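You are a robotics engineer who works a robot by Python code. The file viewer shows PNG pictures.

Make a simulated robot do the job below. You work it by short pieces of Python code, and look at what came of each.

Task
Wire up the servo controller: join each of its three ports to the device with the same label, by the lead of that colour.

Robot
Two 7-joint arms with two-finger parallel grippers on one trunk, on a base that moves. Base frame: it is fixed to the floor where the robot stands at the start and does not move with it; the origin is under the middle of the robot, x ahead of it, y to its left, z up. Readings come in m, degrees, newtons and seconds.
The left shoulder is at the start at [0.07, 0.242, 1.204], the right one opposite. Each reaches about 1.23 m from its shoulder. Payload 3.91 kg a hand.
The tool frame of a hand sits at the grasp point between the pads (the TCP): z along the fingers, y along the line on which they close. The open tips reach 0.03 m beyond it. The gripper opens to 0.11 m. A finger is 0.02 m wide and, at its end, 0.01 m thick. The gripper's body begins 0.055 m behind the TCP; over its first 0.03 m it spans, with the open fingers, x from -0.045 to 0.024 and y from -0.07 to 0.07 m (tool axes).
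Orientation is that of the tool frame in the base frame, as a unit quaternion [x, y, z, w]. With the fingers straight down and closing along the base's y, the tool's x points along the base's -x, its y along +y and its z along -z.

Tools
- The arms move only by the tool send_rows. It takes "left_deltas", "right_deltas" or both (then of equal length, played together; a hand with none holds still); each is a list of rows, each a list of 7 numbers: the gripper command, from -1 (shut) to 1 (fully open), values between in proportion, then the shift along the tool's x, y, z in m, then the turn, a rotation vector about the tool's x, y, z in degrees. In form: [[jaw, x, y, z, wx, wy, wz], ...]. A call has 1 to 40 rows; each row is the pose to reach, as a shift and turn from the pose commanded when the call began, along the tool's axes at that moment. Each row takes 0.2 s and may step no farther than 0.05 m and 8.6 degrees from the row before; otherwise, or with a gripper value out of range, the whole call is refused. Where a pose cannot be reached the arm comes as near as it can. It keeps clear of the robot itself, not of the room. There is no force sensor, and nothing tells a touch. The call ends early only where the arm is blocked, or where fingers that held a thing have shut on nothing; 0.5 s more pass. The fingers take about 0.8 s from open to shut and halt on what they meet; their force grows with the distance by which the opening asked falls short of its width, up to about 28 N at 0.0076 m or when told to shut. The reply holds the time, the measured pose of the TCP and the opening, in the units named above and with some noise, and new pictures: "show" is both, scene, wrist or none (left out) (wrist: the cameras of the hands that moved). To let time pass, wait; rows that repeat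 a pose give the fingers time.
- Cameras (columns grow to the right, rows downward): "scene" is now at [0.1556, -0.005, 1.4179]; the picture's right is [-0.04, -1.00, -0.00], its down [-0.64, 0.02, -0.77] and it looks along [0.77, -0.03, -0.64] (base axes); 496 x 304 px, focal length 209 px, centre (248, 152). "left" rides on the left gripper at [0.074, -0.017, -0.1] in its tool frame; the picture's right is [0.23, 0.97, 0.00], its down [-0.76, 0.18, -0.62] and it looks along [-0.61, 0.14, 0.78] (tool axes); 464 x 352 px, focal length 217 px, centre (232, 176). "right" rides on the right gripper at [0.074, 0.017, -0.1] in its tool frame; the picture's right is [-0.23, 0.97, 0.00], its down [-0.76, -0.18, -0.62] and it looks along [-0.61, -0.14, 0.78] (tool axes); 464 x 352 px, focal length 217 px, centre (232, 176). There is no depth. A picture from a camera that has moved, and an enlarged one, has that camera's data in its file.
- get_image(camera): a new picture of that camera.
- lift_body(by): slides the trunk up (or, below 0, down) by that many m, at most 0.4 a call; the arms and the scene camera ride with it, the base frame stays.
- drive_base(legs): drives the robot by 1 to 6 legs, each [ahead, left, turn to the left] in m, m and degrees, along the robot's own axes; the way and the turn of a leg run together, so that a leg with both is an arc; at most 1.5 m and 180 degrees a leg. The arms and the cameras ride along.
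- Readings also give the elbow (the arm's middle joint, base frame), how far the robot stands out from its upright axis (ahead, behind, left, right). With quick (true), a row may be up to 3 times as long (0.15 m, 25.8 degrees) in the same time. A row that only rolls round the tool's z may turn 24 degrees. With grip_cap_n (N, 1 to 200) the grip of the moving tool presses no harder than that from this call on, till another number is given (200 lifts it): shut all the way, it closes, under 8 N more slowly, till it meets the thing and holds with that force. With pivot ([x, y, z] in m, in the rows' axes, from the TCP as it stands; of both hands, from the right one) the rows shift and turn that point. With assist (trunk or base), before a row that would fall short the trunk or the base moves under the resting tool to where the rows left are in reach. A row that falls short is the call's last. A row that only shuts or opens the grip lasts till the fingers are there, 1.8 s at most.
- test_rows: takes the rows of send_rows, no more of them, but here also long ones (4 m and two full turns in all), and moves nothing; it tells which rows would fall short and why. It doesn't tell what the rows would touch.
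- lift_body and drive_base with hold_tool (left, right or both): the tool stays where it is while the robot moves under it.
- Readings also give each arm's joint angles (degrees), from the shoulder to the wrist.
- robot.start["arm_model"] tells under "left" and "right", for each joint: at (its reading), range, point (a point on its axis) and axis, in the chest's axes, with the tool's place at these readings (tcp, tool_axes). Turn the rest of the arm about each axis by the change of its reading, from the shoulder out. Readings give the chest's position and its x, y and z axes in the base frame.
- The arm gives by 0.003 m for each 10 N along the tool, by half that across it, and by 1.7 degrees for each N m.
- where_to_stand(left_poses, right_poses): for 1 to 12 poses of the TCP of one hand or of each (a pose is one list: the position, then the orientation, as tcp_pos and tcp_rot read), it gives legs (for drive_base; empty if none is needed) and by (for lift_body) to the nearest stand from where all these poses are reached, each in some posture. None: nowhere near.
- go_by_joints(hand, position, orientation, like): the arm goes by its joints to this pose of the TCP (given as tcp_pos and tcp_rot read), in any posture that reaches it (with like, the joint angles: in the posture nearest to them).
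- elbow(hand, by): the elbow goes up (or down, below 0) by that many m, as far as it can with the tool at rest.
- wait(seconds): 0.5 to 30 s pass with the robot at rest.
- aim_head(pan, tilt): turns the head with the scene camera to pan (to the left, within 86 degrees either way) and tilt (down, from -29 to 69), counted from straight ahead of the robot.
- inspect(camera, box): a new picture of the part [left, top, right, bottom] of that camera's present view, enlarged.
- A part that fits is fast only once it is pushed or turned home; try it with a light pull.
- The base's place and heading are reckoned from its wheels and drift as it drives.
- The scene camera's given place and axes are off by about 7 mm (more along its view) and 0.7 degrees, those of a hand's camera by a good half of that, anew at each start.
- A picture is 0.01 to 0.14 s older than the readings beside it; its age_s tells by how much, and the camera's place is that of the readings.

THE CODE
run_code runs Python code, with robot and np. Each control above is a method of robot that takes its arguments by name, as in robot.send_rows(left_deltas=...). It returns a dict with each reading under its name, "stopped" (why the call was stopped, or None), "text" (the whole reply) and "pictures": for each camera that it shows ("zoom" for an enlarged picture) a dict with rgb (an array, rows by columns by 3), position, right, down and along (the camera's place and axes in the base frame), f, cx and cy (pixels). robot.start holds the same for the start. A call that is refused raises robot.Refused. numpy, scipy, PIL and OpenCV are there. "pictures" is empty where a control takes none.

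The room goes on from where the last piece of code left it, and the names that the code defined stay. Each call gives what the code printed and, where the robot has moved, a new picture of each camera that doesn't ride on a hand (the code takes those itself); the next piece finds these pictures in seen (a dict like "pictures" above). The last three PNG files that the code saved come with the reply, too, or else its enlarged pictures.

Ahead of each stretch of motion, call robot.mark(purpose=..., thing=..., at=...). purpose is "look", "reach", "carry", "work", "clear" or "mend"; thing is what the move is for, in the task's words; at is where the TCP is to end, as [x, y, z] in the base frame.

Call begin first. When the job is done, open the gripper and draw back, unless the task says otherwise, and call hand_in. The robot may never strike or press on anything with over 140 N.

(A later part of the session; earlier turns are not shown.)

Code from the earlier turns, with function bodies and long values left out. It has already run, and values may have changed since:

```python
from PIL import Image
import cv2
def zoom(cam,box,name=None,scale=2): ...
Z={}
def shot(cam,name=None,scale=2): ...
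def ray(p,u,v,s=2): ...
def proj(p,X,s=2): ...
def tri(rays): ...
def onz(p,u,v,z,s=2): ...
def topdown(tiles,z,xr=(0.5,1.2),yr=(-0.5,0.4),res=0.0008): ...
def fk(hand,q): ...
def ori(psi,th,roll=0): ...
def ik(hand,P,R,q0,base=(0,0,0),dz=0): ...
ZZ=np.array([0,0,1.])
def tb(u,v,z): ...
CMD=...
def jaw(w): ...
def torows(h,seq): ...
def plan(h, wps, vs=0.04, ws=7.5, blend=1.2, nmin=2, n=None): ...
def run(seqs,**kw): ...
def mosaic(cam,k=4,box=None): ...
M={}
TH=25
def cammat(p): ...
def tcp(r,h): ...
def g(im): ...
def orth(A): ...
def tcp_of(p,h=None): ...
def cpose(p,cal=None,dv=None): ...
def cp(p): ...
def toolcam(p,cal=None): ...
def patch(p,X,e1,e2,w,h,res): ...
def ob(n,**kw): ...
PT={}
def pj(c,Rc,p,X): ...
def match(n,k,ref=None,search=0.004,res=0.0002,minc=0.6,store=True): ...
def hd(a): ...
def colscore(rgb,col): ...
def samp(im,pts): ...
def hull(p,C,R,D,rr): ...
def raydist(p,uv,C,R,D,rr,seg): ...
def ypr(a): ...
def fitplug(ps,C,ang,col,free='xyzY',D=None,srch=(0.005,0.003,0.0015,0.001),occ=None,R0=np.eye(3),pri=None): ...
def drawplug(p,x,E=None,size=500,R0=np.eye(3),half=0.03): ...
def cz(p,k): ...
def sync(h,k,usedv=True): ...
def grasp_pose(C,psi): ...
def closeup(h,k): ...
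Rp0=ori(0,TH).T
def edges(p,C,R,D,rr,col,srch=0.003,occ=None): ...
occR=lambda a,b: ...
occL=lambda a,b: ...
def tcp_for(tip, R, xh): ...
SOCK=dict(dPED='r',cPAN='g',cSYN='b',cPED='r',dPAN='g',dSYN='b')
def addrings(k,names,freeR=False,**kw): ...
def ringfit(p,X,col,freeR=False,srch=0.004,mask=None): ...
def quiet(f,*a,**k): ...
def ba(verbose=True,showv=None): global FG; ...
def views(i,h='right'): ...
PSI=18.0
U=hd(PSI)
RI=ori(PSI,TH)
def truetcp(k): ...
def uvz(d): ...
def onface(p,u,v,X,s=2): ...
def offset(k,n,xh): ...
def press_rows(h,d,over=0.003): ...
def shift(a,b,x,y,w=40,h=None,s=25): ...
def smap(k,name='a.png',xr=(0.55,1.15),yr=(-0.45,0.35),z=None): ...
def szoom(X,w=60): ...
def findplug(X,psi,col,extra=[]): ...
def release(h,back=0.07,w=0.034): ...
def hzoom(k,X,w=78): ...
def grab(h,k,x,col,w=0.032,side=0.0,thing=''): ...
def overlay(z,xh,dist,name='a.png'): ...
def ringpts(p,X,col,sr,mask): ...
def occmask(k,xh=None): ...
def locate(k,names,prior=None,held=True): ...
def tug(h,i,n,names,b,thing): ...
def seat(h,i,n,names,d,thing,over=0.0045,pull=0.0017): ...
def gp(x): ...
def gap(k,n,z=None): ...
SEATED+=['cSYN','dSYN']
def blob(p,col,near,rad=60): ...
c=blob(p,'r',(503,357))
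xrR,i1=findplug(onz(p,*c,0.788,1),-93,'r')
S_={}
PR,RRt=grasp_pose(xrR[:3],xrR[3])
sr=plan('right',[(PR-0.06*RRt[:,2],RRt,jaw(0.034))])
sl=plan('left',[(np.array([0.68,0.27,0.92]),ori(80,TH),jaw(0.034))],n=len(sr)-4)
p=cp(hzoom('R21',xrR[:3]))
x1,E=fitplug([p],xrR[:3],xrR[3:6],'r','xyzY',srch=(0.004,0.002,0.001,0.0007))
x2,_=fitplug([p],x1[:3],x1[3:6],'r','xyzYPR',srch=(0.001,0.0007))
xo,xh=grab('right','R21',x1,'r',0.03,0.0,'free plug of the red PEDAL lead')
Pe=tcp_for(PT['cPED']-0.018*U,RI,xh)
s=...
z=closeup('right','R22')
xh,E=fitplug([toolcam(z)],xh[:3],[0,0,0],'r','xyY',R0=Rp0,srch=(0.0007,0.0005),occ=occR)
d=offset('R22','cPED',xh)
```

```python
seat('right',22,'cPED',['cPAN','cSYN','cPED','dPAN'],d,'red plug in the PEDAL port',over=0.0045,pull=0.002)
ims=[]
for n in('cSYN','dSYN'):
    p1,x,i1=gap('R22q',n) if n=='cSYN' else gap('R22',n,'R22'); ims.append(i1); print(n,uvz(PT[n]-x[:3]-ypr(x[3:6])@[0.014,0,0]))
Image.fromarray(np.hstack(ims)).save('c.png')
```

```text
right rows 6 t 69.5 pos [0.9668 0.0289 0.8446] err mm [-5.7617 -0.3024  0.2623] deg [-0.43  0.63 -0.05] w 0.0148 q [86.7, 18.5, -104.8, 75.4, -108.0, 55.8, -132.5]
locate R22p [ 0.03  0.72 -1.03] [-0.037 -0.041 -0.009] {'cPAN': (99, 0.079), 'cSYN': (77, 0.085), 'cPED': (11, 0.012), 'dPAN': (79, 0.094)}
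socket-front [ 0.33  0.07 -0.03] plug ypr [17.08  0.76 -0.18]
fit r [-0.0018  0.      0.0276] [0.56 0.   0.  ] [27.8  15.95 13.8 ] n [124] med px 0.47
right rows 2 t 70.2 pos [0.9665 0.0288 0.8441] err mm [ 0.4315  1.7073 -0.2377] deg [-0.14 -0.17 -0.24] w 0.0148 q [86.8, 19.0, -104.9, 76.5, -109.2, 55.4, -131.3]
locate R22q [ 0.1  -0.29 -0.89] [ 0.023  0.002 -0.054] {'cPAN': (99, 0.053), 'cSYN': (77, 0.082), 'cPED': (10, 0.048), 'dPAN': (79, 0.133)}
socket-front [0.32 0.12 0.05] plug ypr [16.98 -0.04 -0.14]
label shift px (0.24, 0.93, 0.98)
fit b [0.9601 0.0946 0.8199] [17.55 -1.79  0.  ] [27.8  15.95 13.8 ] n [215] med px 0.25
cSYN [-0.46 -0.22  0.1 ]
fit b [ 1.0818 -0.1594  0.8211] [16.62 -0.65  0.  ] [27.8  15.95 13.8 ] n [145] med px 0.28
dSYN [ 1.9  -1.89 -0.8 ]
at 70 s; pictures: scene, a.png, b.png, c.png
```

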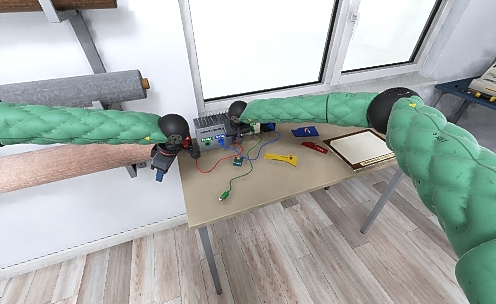

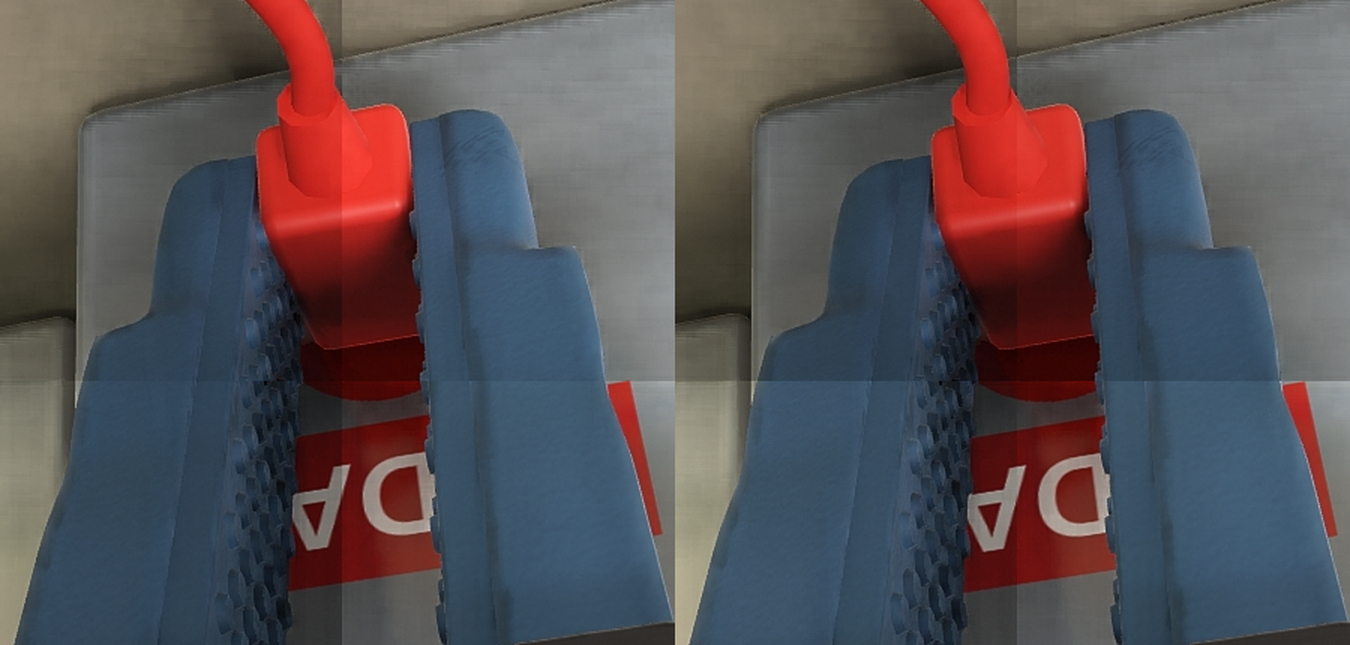

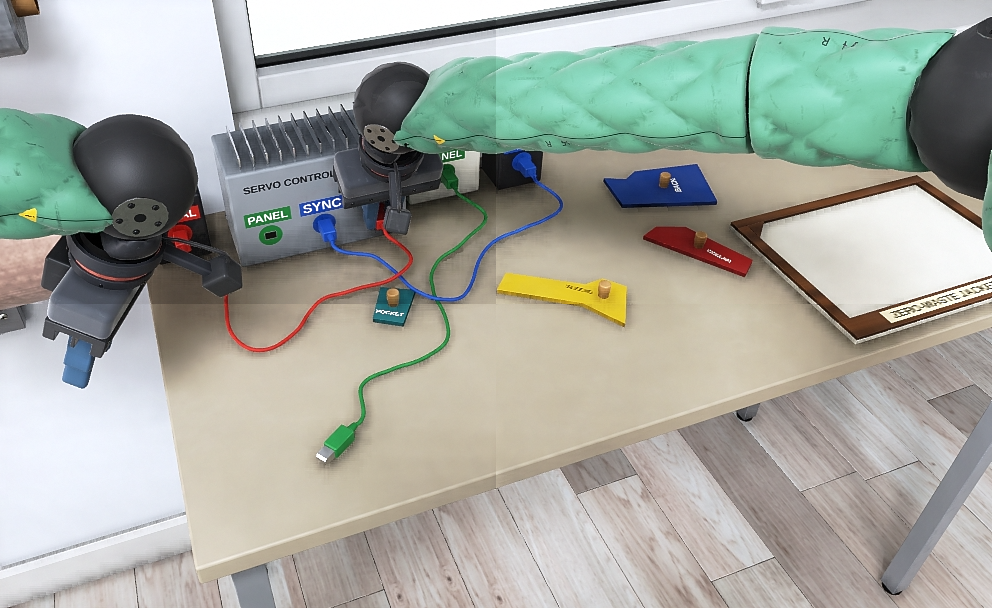

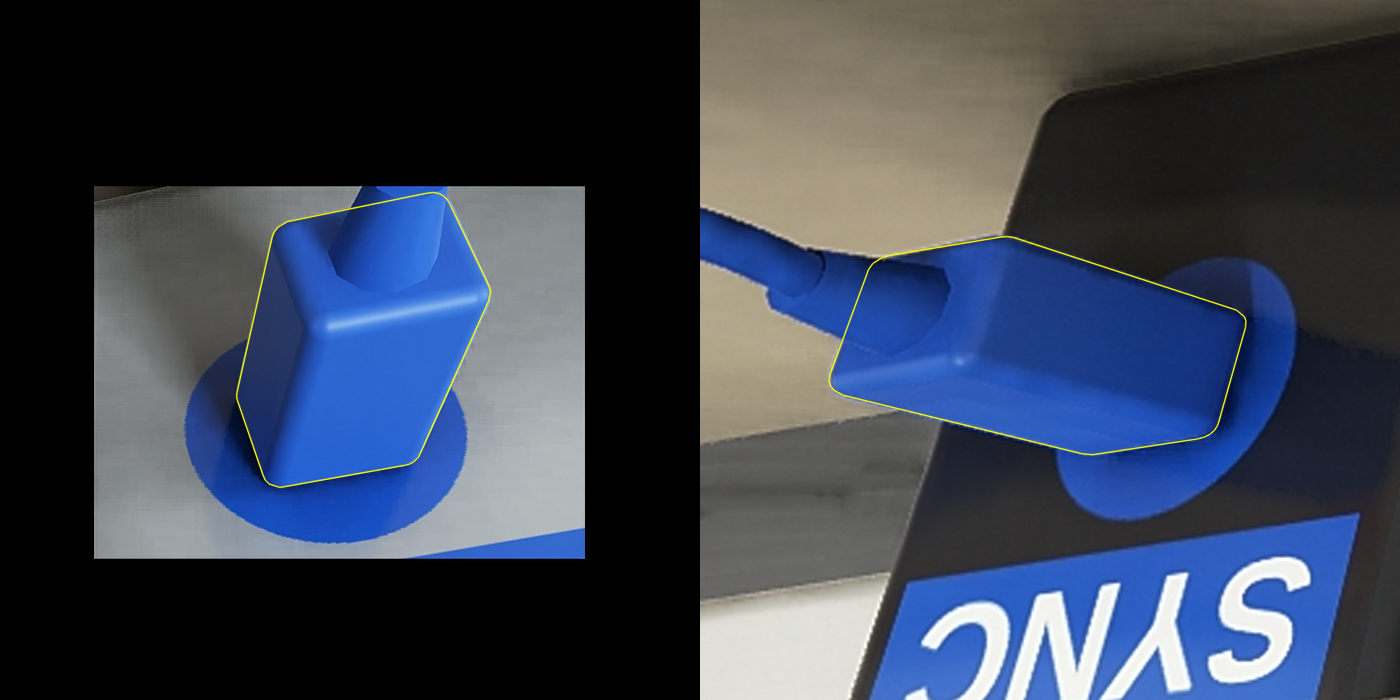

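```python
SEATED.append('cPED')
p=cp('S22q'); c=blob(p,'g',(340,440))
xgL,i1=findplug(onz(p,*c,0.788,1),140,'g'); Image.fromarray(i1).save('c.png')
assert abs(xgL[3]-140)<15
r=release('right')
PL,RL=grasp_pose(xgL[:3]+[0,0.002,0],xgL[3])
robot.mark(purpose='reach',thing='free plug of the green PANEL lead',at=PL.tolist())
sr=plan('right',[(np.array([0.90,-0.31,0.97]),RI,1.0)]); sl=plan('left',[(PL-0.06*RL[:,2],RL,jaw(0.034))],n=max(len(sr),11))
print(robot.test_rows(left_deltas=torows('left',sl),right_deltas=torows('right',sr+[sr[-1]]*(len(sl)-len(sr))))['text'])
r=run({'left':sl,'right':sr})
views(23,'left')
```

```text
fit g [0.6684 0.0698 0.7879] [143.12   0.     0.  ] [27.8  15.95 13.8 ] n [74] med px 0.29
right rows 5 t 72.1 pos [0.9278 0.0152 0.9078] err mm [-0.6226  0.3392  0.0207] deg [-0.17 -0.06  0.34] w 0.0339 q [91.0, 23.3, -104.0, 85.9, -108.7, 59.4, -128.2]
every row is in reach
left rows 11 t 75.4 pos [0.6994 0.0504 0.8663] err mm [ 0.3626  1.5847 -1.6785] deg [ 0.02  0.1  -0.39] w 0.0338 q [87.2, 26.5, -103.3, 97.8, -80.8, 96.4, 34.1]
right rows 11 t 75.4 pos [ 0.8993 -0.3084  0.9698] err mm [-0.7  1.6 -0.2] deg [0.08 0.09 0.18] w 0.1098 q [96.1, 51.9, -104.2, 96.5, -100.3, 57.8, -149.6]
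at 75 s; pictures: scene, c.png, a.png, b.png
```

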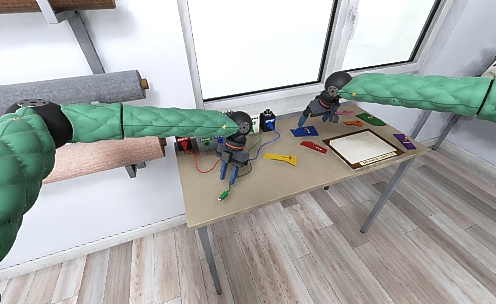

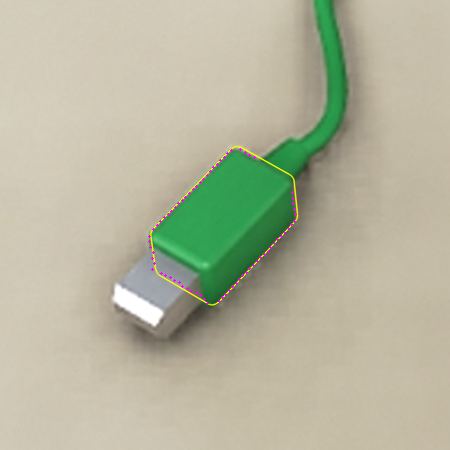

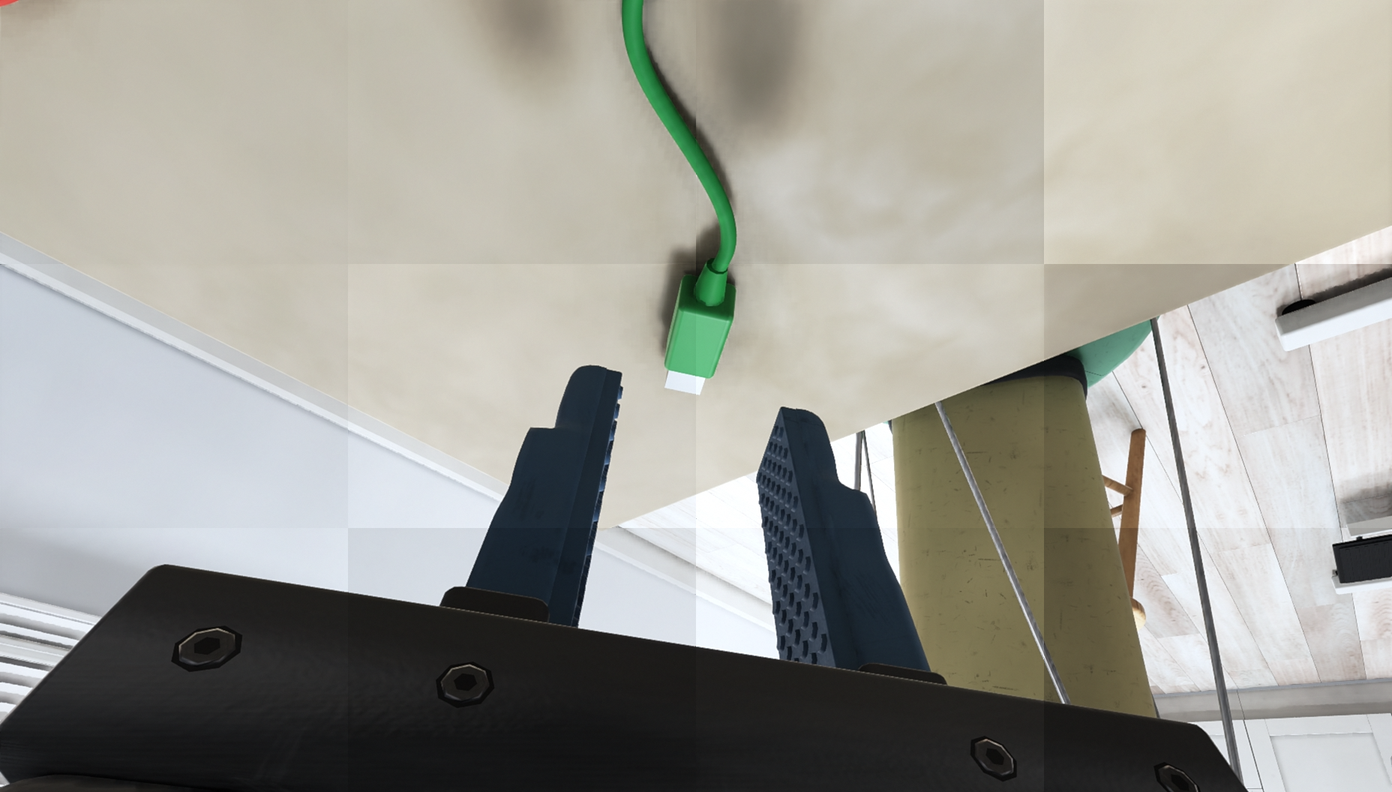

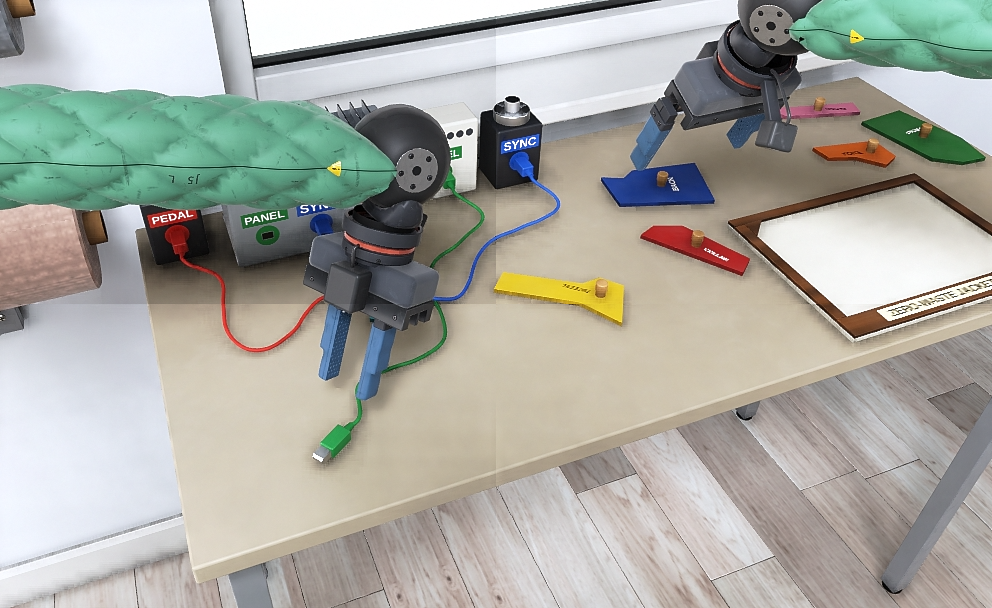

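```python
p=cp(hzoom('L23',xgL[:3]))
x1,E=fitplug([p],xgL[:3],xgL[3:6],'g','xyzY',srch=(0.004,0.002,0.001,0.0007))
x2,_=fitplug([p],x1[:3],x1[3:6],'g','xyzYPR',srch=(0.001,0.0007))
assert abs(x1[2]-0.7878)<0.002 and np.all(abs(x2[4:6])<3)
x1[2]-=0.0005
xo,xh=grab('left','L23',x1,'g',0.03,0.0,'free plug of the green PANEL lead')
print(Rp0.T@xo[:3])
```

```text
fit g [0.6689 0.0721 0.7876] [143.36   0.     0.  ] [27.8  15.95 13.8 ] n [181] med px 0.12
fit g [0.6683 0.0724 0.787 ] [143.21  -0.74  -0.42] [27.8  15.95 13.8 ] n [180] med px 0.11
sync left [ 0.09  1.95 -0.58] [-0.03  0.03 -0.23]
left rows 5 t 77.4 pos [0.68   0.062  0.8123] err mm [ 0.717  -2.3032 -0.4942] deg [-0.41 -0.1   0.57] w 0.031 q [83.9, 27.9, -105.0, 99.3, -84.3, 92.9, 35.5]
fit g [-0.0007 -0.0001  0.0289] [-0.44  0.    0.  ] [27.8  15.95 13.8 ] n [206] med px 0.22
left rows 2 t 78.4 pos [0.68   0.0621 0.8118] err mm [ 0.6865 -2.2442 -0.9942] deg [-0.3  -0.13  0.55] w 0.0149 q [83.9, 27.9, -105.0, 99.2, -84.3, 93.0, 35.4]
fit g [-0.0009 -0.0003  0.0275] [-0.39  0.    0.  ] [27.8  15.95 13.8 ] n [125] med px 0.2
[ 0.0128 -0.0001 -0.0259]
at 78 s; pictures: scene, a.png
```

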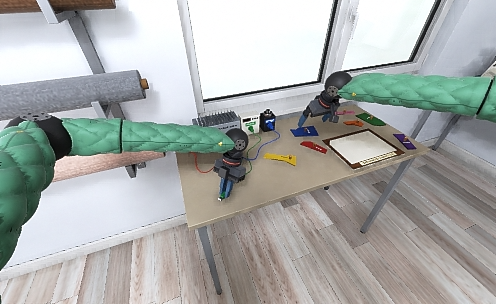

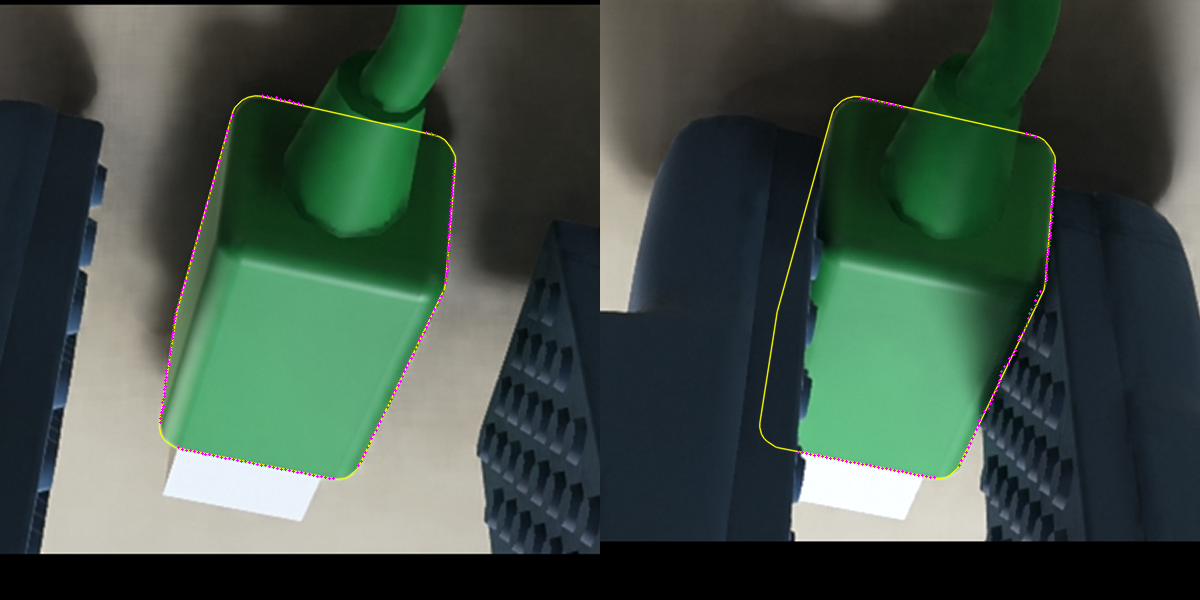

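```python
xh[:6]=[-0.001,-0.0002,0.0279,0,0,0]
P,R,_=CMD['left']
Pe=tcp_for(PT['cPAN']-0.019*U,RI,xh)
robot.mark(purpose='carry',thing='green lead plug to the PANEL port of the controller',at=tcp_for(PT['cPAN'],RI,xh).tolist())
s=plan('left',[(np.array([0.715,0.07,0.885]),ori(120,TH),-1),(np.array([0.81,0.115,0.93]),ori(68,TH),-1),(Pe-0.012*U+0.065*ZZ,ori(26,TH),-1),(Pe,RI,-1)],vs=0.028,ws=7.5)
r=run({'left':s})
views(24,'left')
z=closeup('left','L24'); xh,E=fitplug([toolcam(z)],xh[:3],[0,0,0],'g','xyY',R0=Rp0,srch=(0.0007,0.0005),occ=occL)
locate('L24',['cPAN','cSYN','cPED','dPED']); d=offset('L24','cPAN',xh); Z['t24']=zoom('left',[186,119,264,178])|{'cam':'left','key':'L24'}; overlay(Z['t24'],xh,d@U,'c.png')
```

```text
left rows 20 t 83.0 pos [0.9079 0.1454 0.8458] err mm [-1.5181 -1.1438  0.4696] deg [-0.21 -0.18  0.1 ] w 0.0149 q [92.5, 32.0, -112.8, 91.4, -115.9, 64.6, -91.8]
fit g [-0.001  -0.0002  0.0279] [0.07 0.   0.  ] [27.8  15.95 13.8 ] n [126] med px 0.19
locate L24 [-1.08  0.02 -0.25] [-0.083 -0.008 -0.024] {'cPAN': (27, 0.089), 'cSYN': (77, 0.068), 'cPED': (77, 0.042), 'dPED': (55, 0.061)}
socket-front [20.2  -0.57 -0.71] plug ypr [18.37  0.1  -0.15]
at 83 s; pictures: scene, a.png, b.png, c.png
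```

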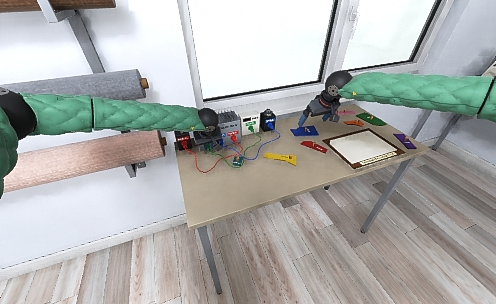

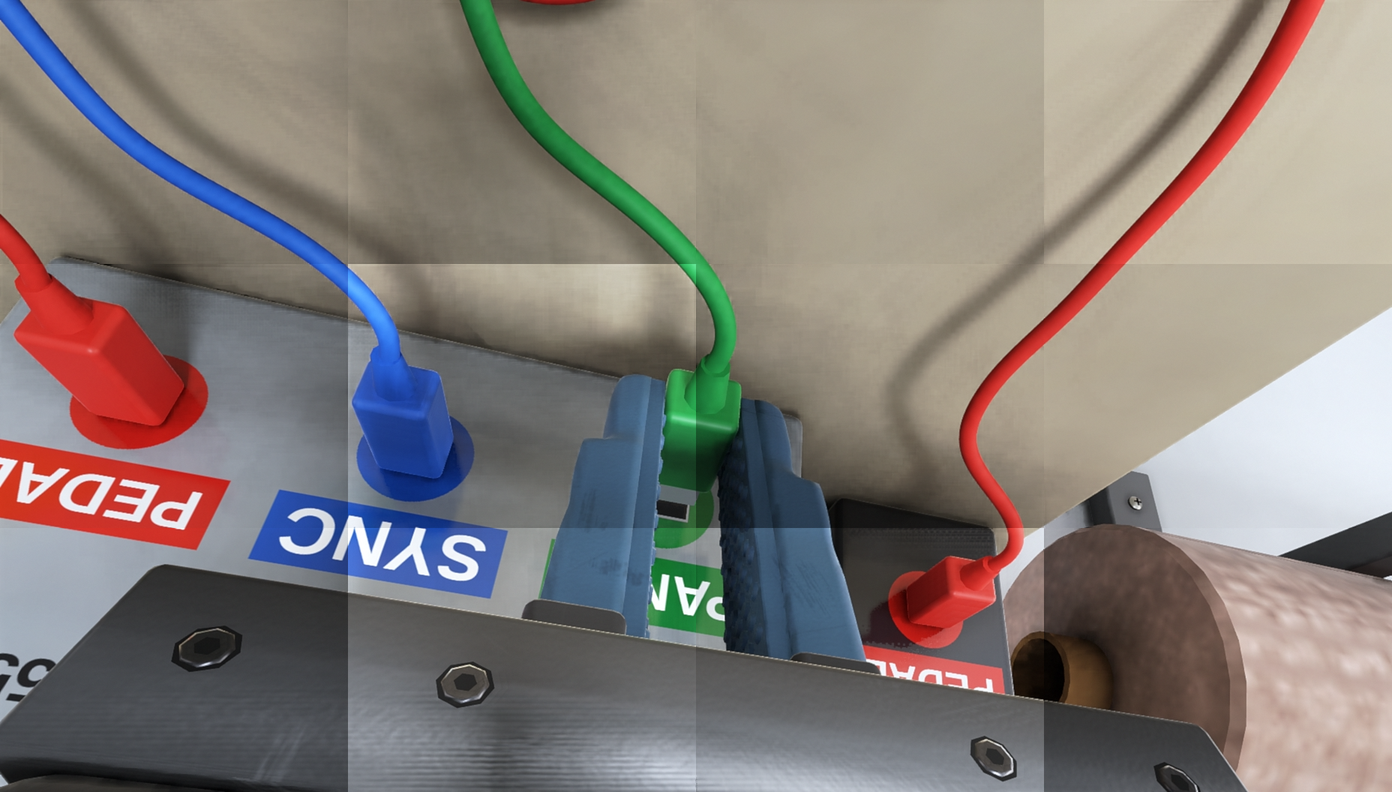

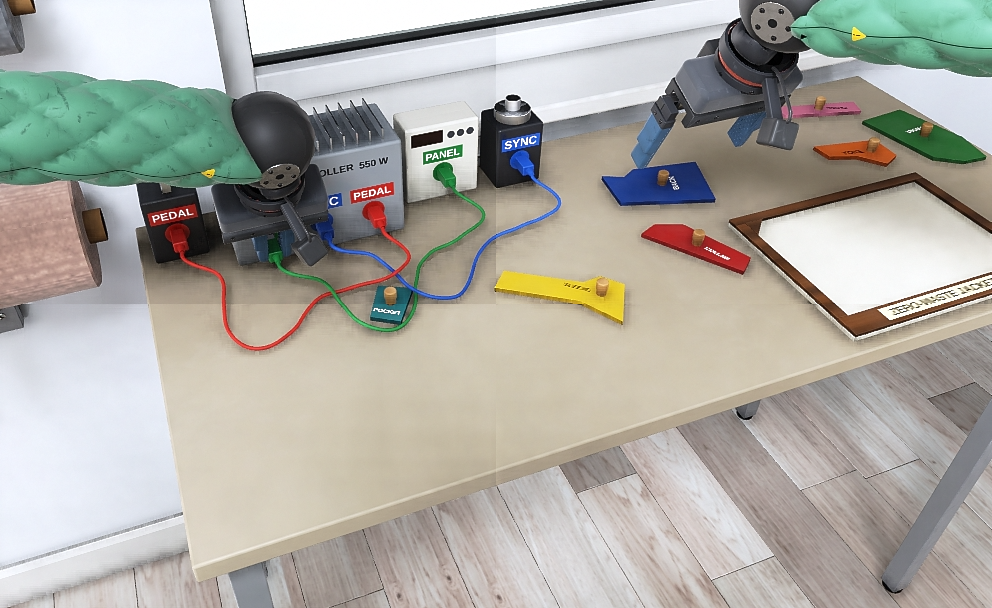

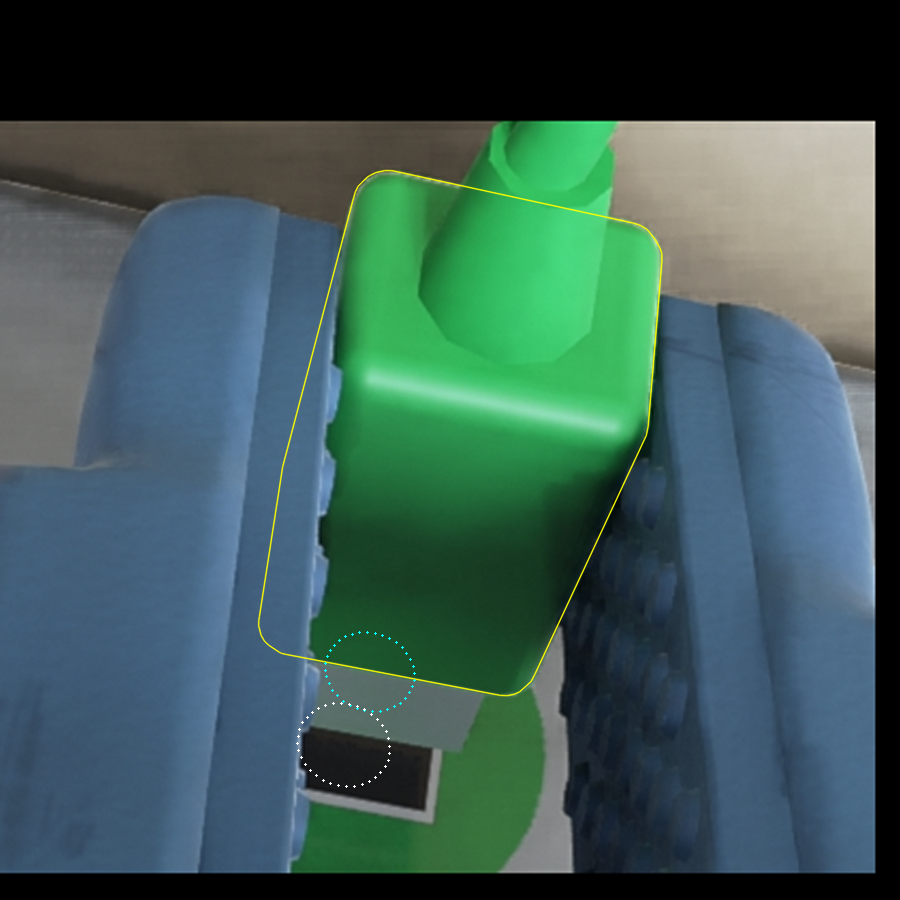

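```python
seat('left',24,'cPAN',['cPAN','cSYN','cPED','dPED'],d+0.0002*ZZ,'green plug in the PANEL port',over=0.0045,pull=0.002)
zoom('scene',[205,135,285,184],'c.png');
```

```text
left rows 6 t 84.4 pos [0.9272 0.1502 0.8467] err mm [-5.8906 -3.4319  1.8761] deg [-0.15  0.54  0.37] w 0.0149 q [92.3, 31.1, -112.9, 87.8, -113.8, 63.6, -94.8]
locate L24p [-0.71 -1.76 -0.22] [-0.052 -0.009  0.026] {'cPAN': (18, 0.043), 'cSYN': (76, 0.056), 'cPED': (77, 0.057), 'dPED': (53, 0.075)}
socket-front [ 0.78  0.53 -0.33] plug ypr [18.4   0.63  0.  ]
fit g [-0.0012 -0.0001  0.0279] [0.15 0.   0.  ] [27.8  15.95 13.8 ] n [127] med px 0.29
left rows 2 t 85.1 pos [0.9268 0.1502 0.8462] err mm [ 0.6358 -1.1813  1.3761] deg [-0.09 -0.41  0.24] w 0.0149 q [92.4, 31.3, -113.0, 88.6, -115.0, 63.5, -93.8]
locate L24q [ 0.07 -0.6   0.65] [ 0.032  0.012 -0.003] {'cPAN': (18, 0.084), 'cSYN': (76, 0.079), 'cPED': (77, 0.074), 'dPED': (53, 0.08)}
socket-front [ 0.79  0.47 -0.21] plug ypr [18.32 -0.11 -0.12]
label shift px (-0.34, 0.97, 0.99)
at 85 s; pictures: scene, a.png, b.png, c.png
```

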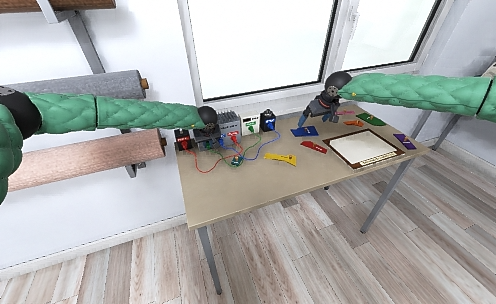

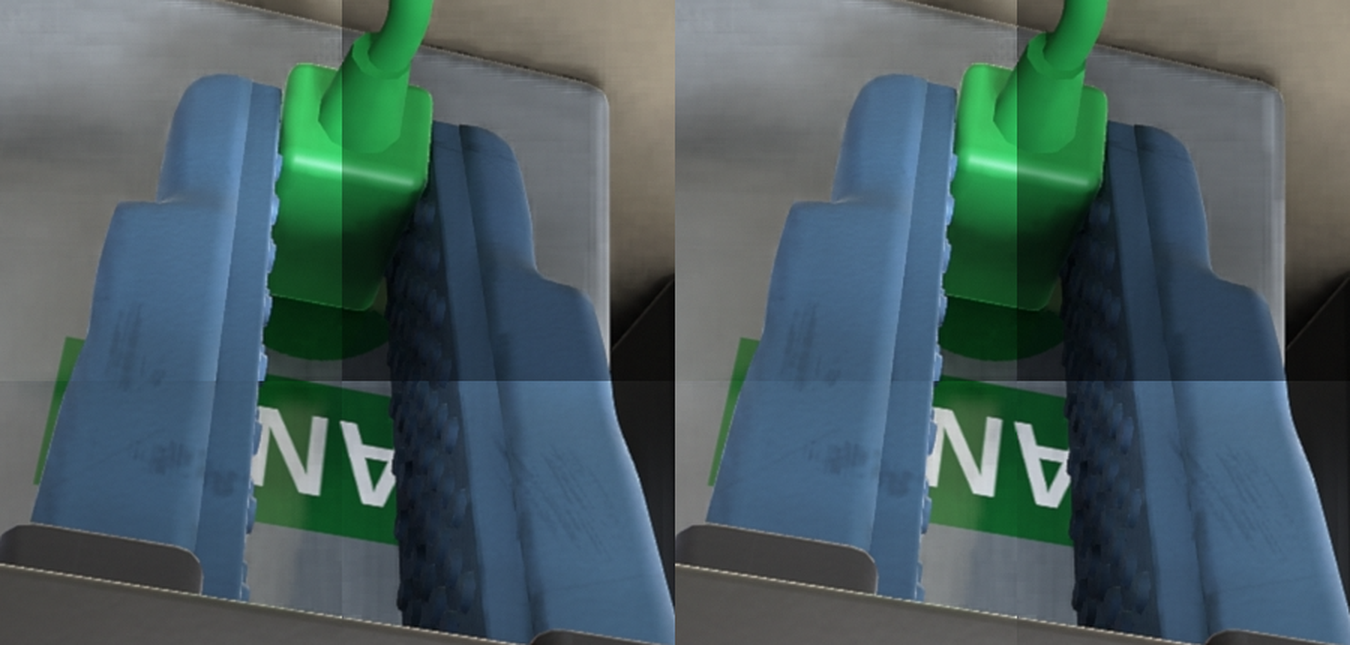

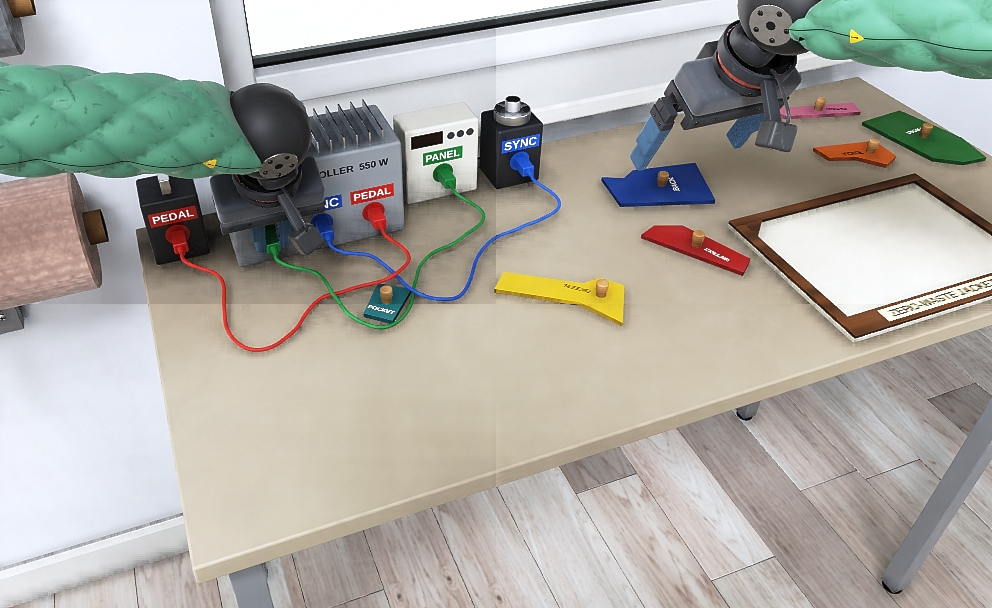

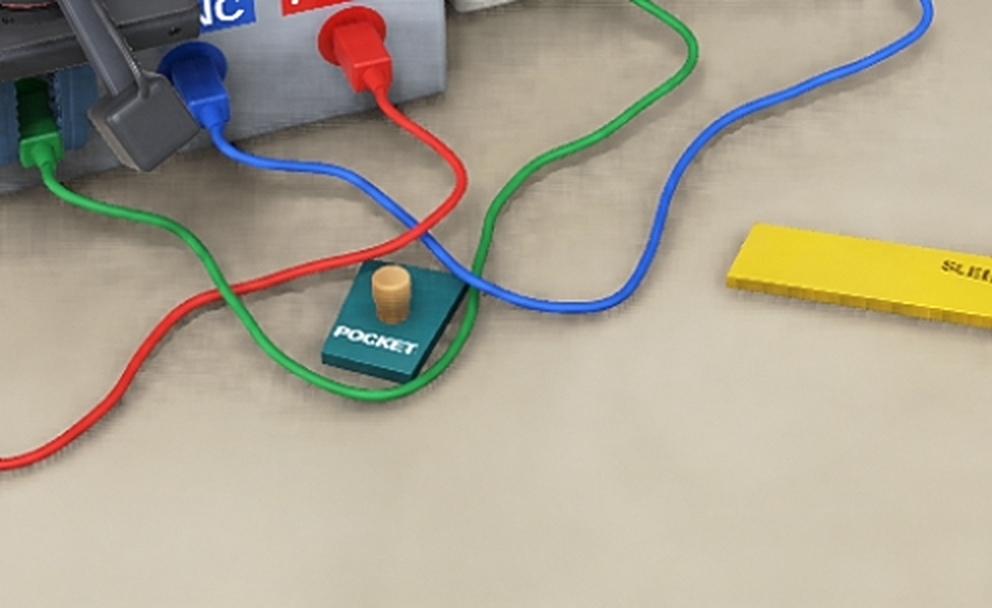

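```python
SEATED.append('cPAN')
P,R,_=CMD['left']; w=jaw(0.034); Pe=tb(0.82,-0.08,0.99)
robot.mark(purpose='clear',thing='seated green plug',at=Pe.tolist())
CMD['left'][2]=w
r=run({'left':[(P,R,w)]+plan('left',[(P-0.06*R[:,2]-0.008*U,R,w),(Pe,R,1.0)],vs=0.035)})
views(25,'left'); M['R25']=mosaic('right',4,[0,0,464,260])
def gap2(k,n):
    locate(k,[n],held=False); p=cp(hzoom(k,PT[n]-0.012*U))
    x,E=quiet(fitplug,[p],PT[n]-0.014*U,[PSI,0,0],SOCK[n],'xyzYP',srch=(0.0012,0.001,0.0007),pri=dict(x=0.001,y=0.001,z=0.001))
    F=x[:3]+ypr(x[3:6])@[0.014,0,0]; v=F-p['position']; v/=np.linalg.norm(v)
    a=np.linalg.lstsq(np.c_[U,v],PT[n]-F,rcond=None)[0]; print('  ',n,'gap mm',round(a[0]*1e3,2),'yaw,pitch',(x[3:5]-[PSI,0]).round(1))
    return drawplug(p,x,None,400,half=0.035)
ims=[gap2('L25',n) for n in('dPED','cPAN','cSYN','cPED')]
for n in('dPAN','dSYN'):
    try: ims.append(gap2('R25',n))
    except Exception as e: print(n,'hidden',e); ims.append(np.zeros((400,400,3),np.uint8))
Image.fromarray(np.vstack([np.hstack(ims[:3]),np.hstack(ims[3:])])).save('c.png')
def teal(k):
    T=patch(cp('S0'),PT['POCKET']+[0.001,0,0],hd(-102),hd(-192),0.017,0.008,0.0004); best=(0,)
    for a in np.arange(-40,41,1):
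        I=patch(cp(k),PT['POCKET']+[0.001,0,0],hd(-102+a),hd(-192+a),0.047,0.038,0.0004); c=cv2.matchTemplate(I,T,cv2.TM_CCOEFF_NORMED); j,i=np.unravel_index(c.argmax(),c.shape)
        if c.max()>best[0]: best=(c.max(),a,np.hypot(i-(c.shape[1]-1)/2,j-(c.shape[0]-1)/2)*0.4)
    print(k,'teal: match, turn deg, shift mm',best)
teal('S24q'); teal('S25')
```

```text
left rows 9 t 88.2 pos [0.8027 0.1759 0.9895] err mm [-1.8877 -1.4094 -0.5   ] deg [-0.31 -0.31  0.07] w 0.1098 q [103.4, 42.5, -110.7, 111.0, -111.3, 74.2, -88.6]
locate L25 [ 1.23  0.6  -1.88] [-0.002  0.002 -0.001] {'dPED': (47, 0.095)}
   dPED gap mm 0.54 yaw,pitch [ 0.8 -0.7]
locate L25 [-0.1   0.1  -0.85] [0.001 0.003 0.001] {'cPAN': (85, 0.032)}
   cPAN gap mm -0.03 yaw,pitch [ 0.1 -1.2]
locate L25 [ 0.44 -0.09 -1.41] [ 0.001  0.004 -0.   ] {'cSYN': (76, 0.043)}
   cSYN gap mm -0.03 yaw,pitch [-0.3 -0.4]
locate L25 [ 0.28 -0.27 -1.32] [ 0.001  0.006 -0.   ] {'cPED': (77, 0.037)}
   cPED gap mm -0.16 yaw,pitch [-0.4 -0.1]
dPAN hidden need at least one array to concatenate
locate R25 [ 1.1  -0.31 -0.79] [-0.004 -0.    -0.006] {'dSYN': (54, 0.037)}
   dSYN gap mm 0.11 yaw,pitch [-0.1 -0.8]
S24q teal: match, turn deg, shift mm (np.float32(0.87147504), np.int64(-8), np.float64(8.475848040166836))
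S25 teal: match, turn deg, shift mm (np.float32(0.81806684), np.int64(-6), np.float64(8.616263691415206))
at 88 s; pictures: scene, a.png, b.png, c.png
```

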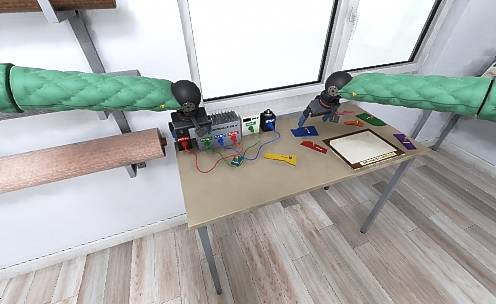

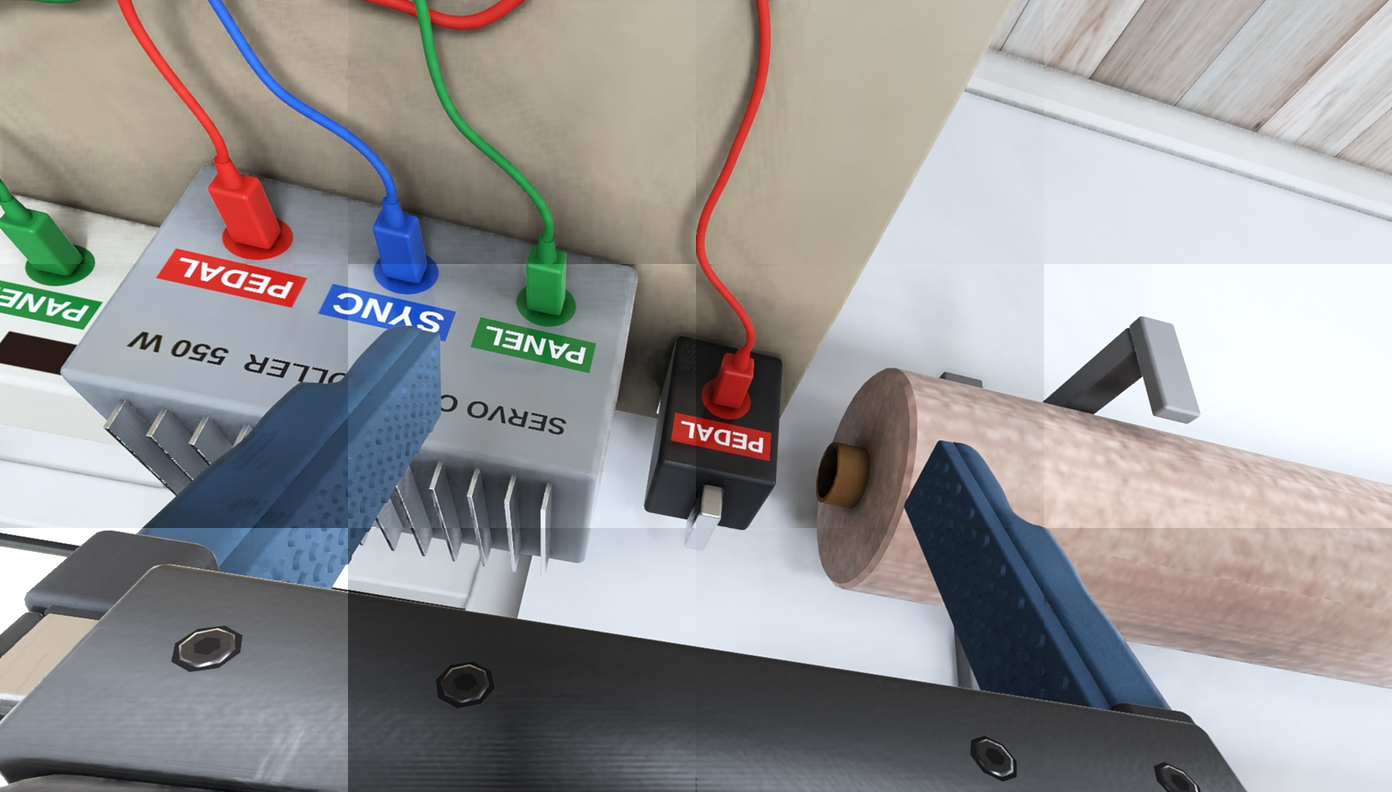

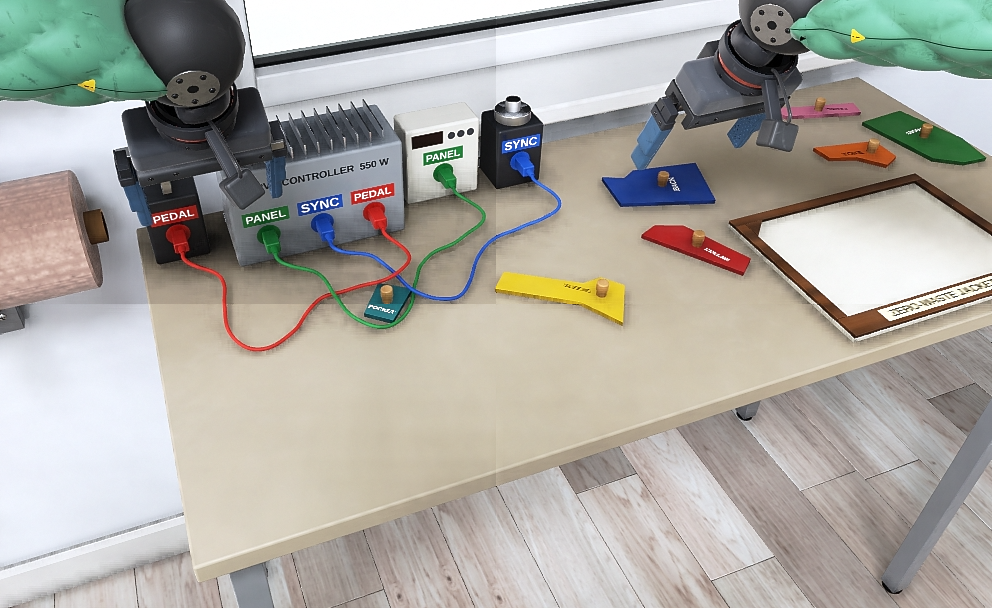

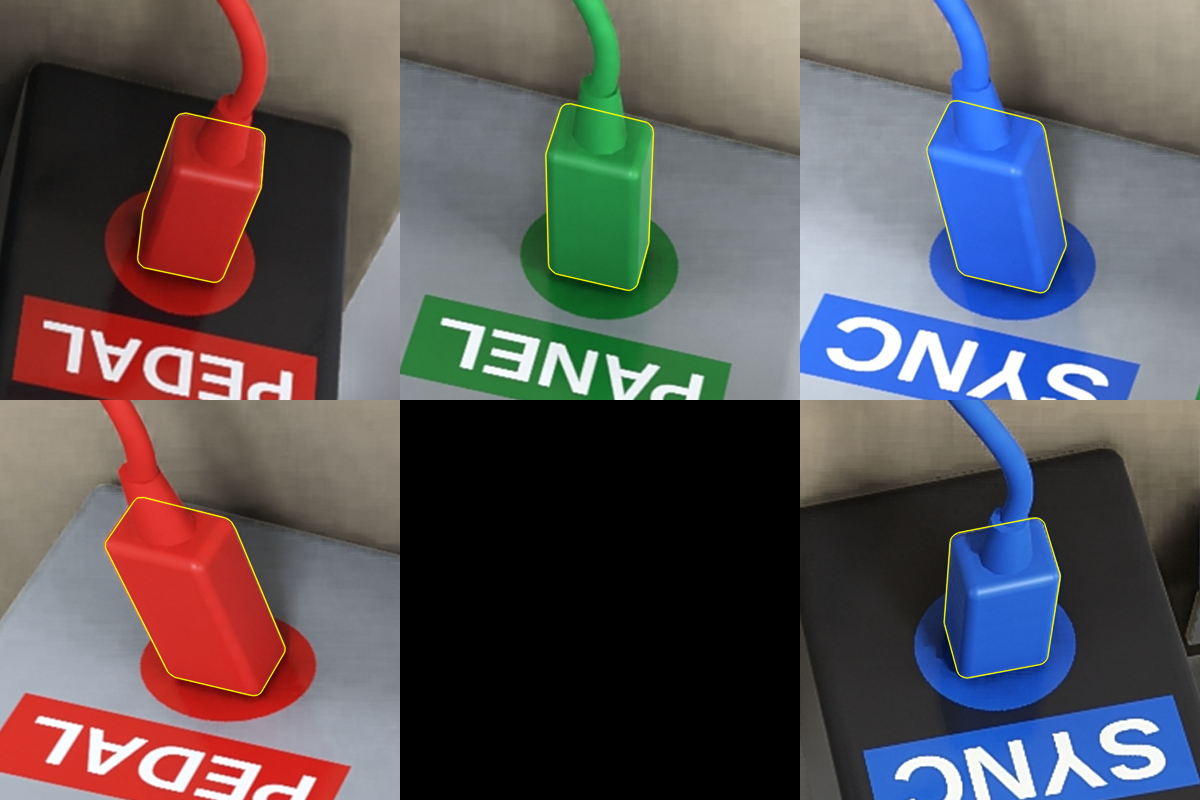

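```python
im=gap2('L25','dPAN')
def gapmv(n,ks):
    ps=[]
    for k in ks: quiet(locate,k,[n],held=False); ps.append(cp(k))
    x,E=fitplug(ps,PT[n]-0.014*U,[PSI,0,0],SOCK[n],'xyzYP',srch=(0.0012,0.001,0.0007))
    print(n,'socket-front',uvz(PT[n]-x[:3]-ypr(x[3:6])@[0.014,0,0]))
gapmv('dPED',['L20','L24','L25']); gapmv('cSYN',['R22','L24','L25']); gapmv('dPAN',['R20','R22','R10','L25'])
zoom('scene',[168,105,292,181],'a.png'); Image.fromarray(im).save('b.png')
```

```text
locate L25 [ 0.4  -0.85 -1.47] [ 0.002  0.006 -0.005] {'dPAN': (78, 0.047)}
   dPAN gap mm 0.07 yaw,pitch [-0.6 -0.5]
fit r [0.946  0.2628 0.8204] [18.38 -0.9   0.  ] [27.8  15.95 13.8 ] n [145, 129, 78] med px 0.28
dPED socket-front [ 0.7   0.15 -0.12]
fit b [0.9601 0.0943 0.8203] [18.18 -0.35  0.  ] [27.8  15.95 13.8 ] n [182, 179, 106] med px 0.35
cSYN socket-front [-0.33 -0.13  0.07]
fit g [ 1.0618 -0.0575  0.8205] [17.81  0.08  0.  ] [27.8  15.95 13.8 ] n [182, 126, 133, 120] med px 0.3
dPAN socket-front [-0.23  0.01  0.06]
at 88 s; pictures: a.png, b.png
```

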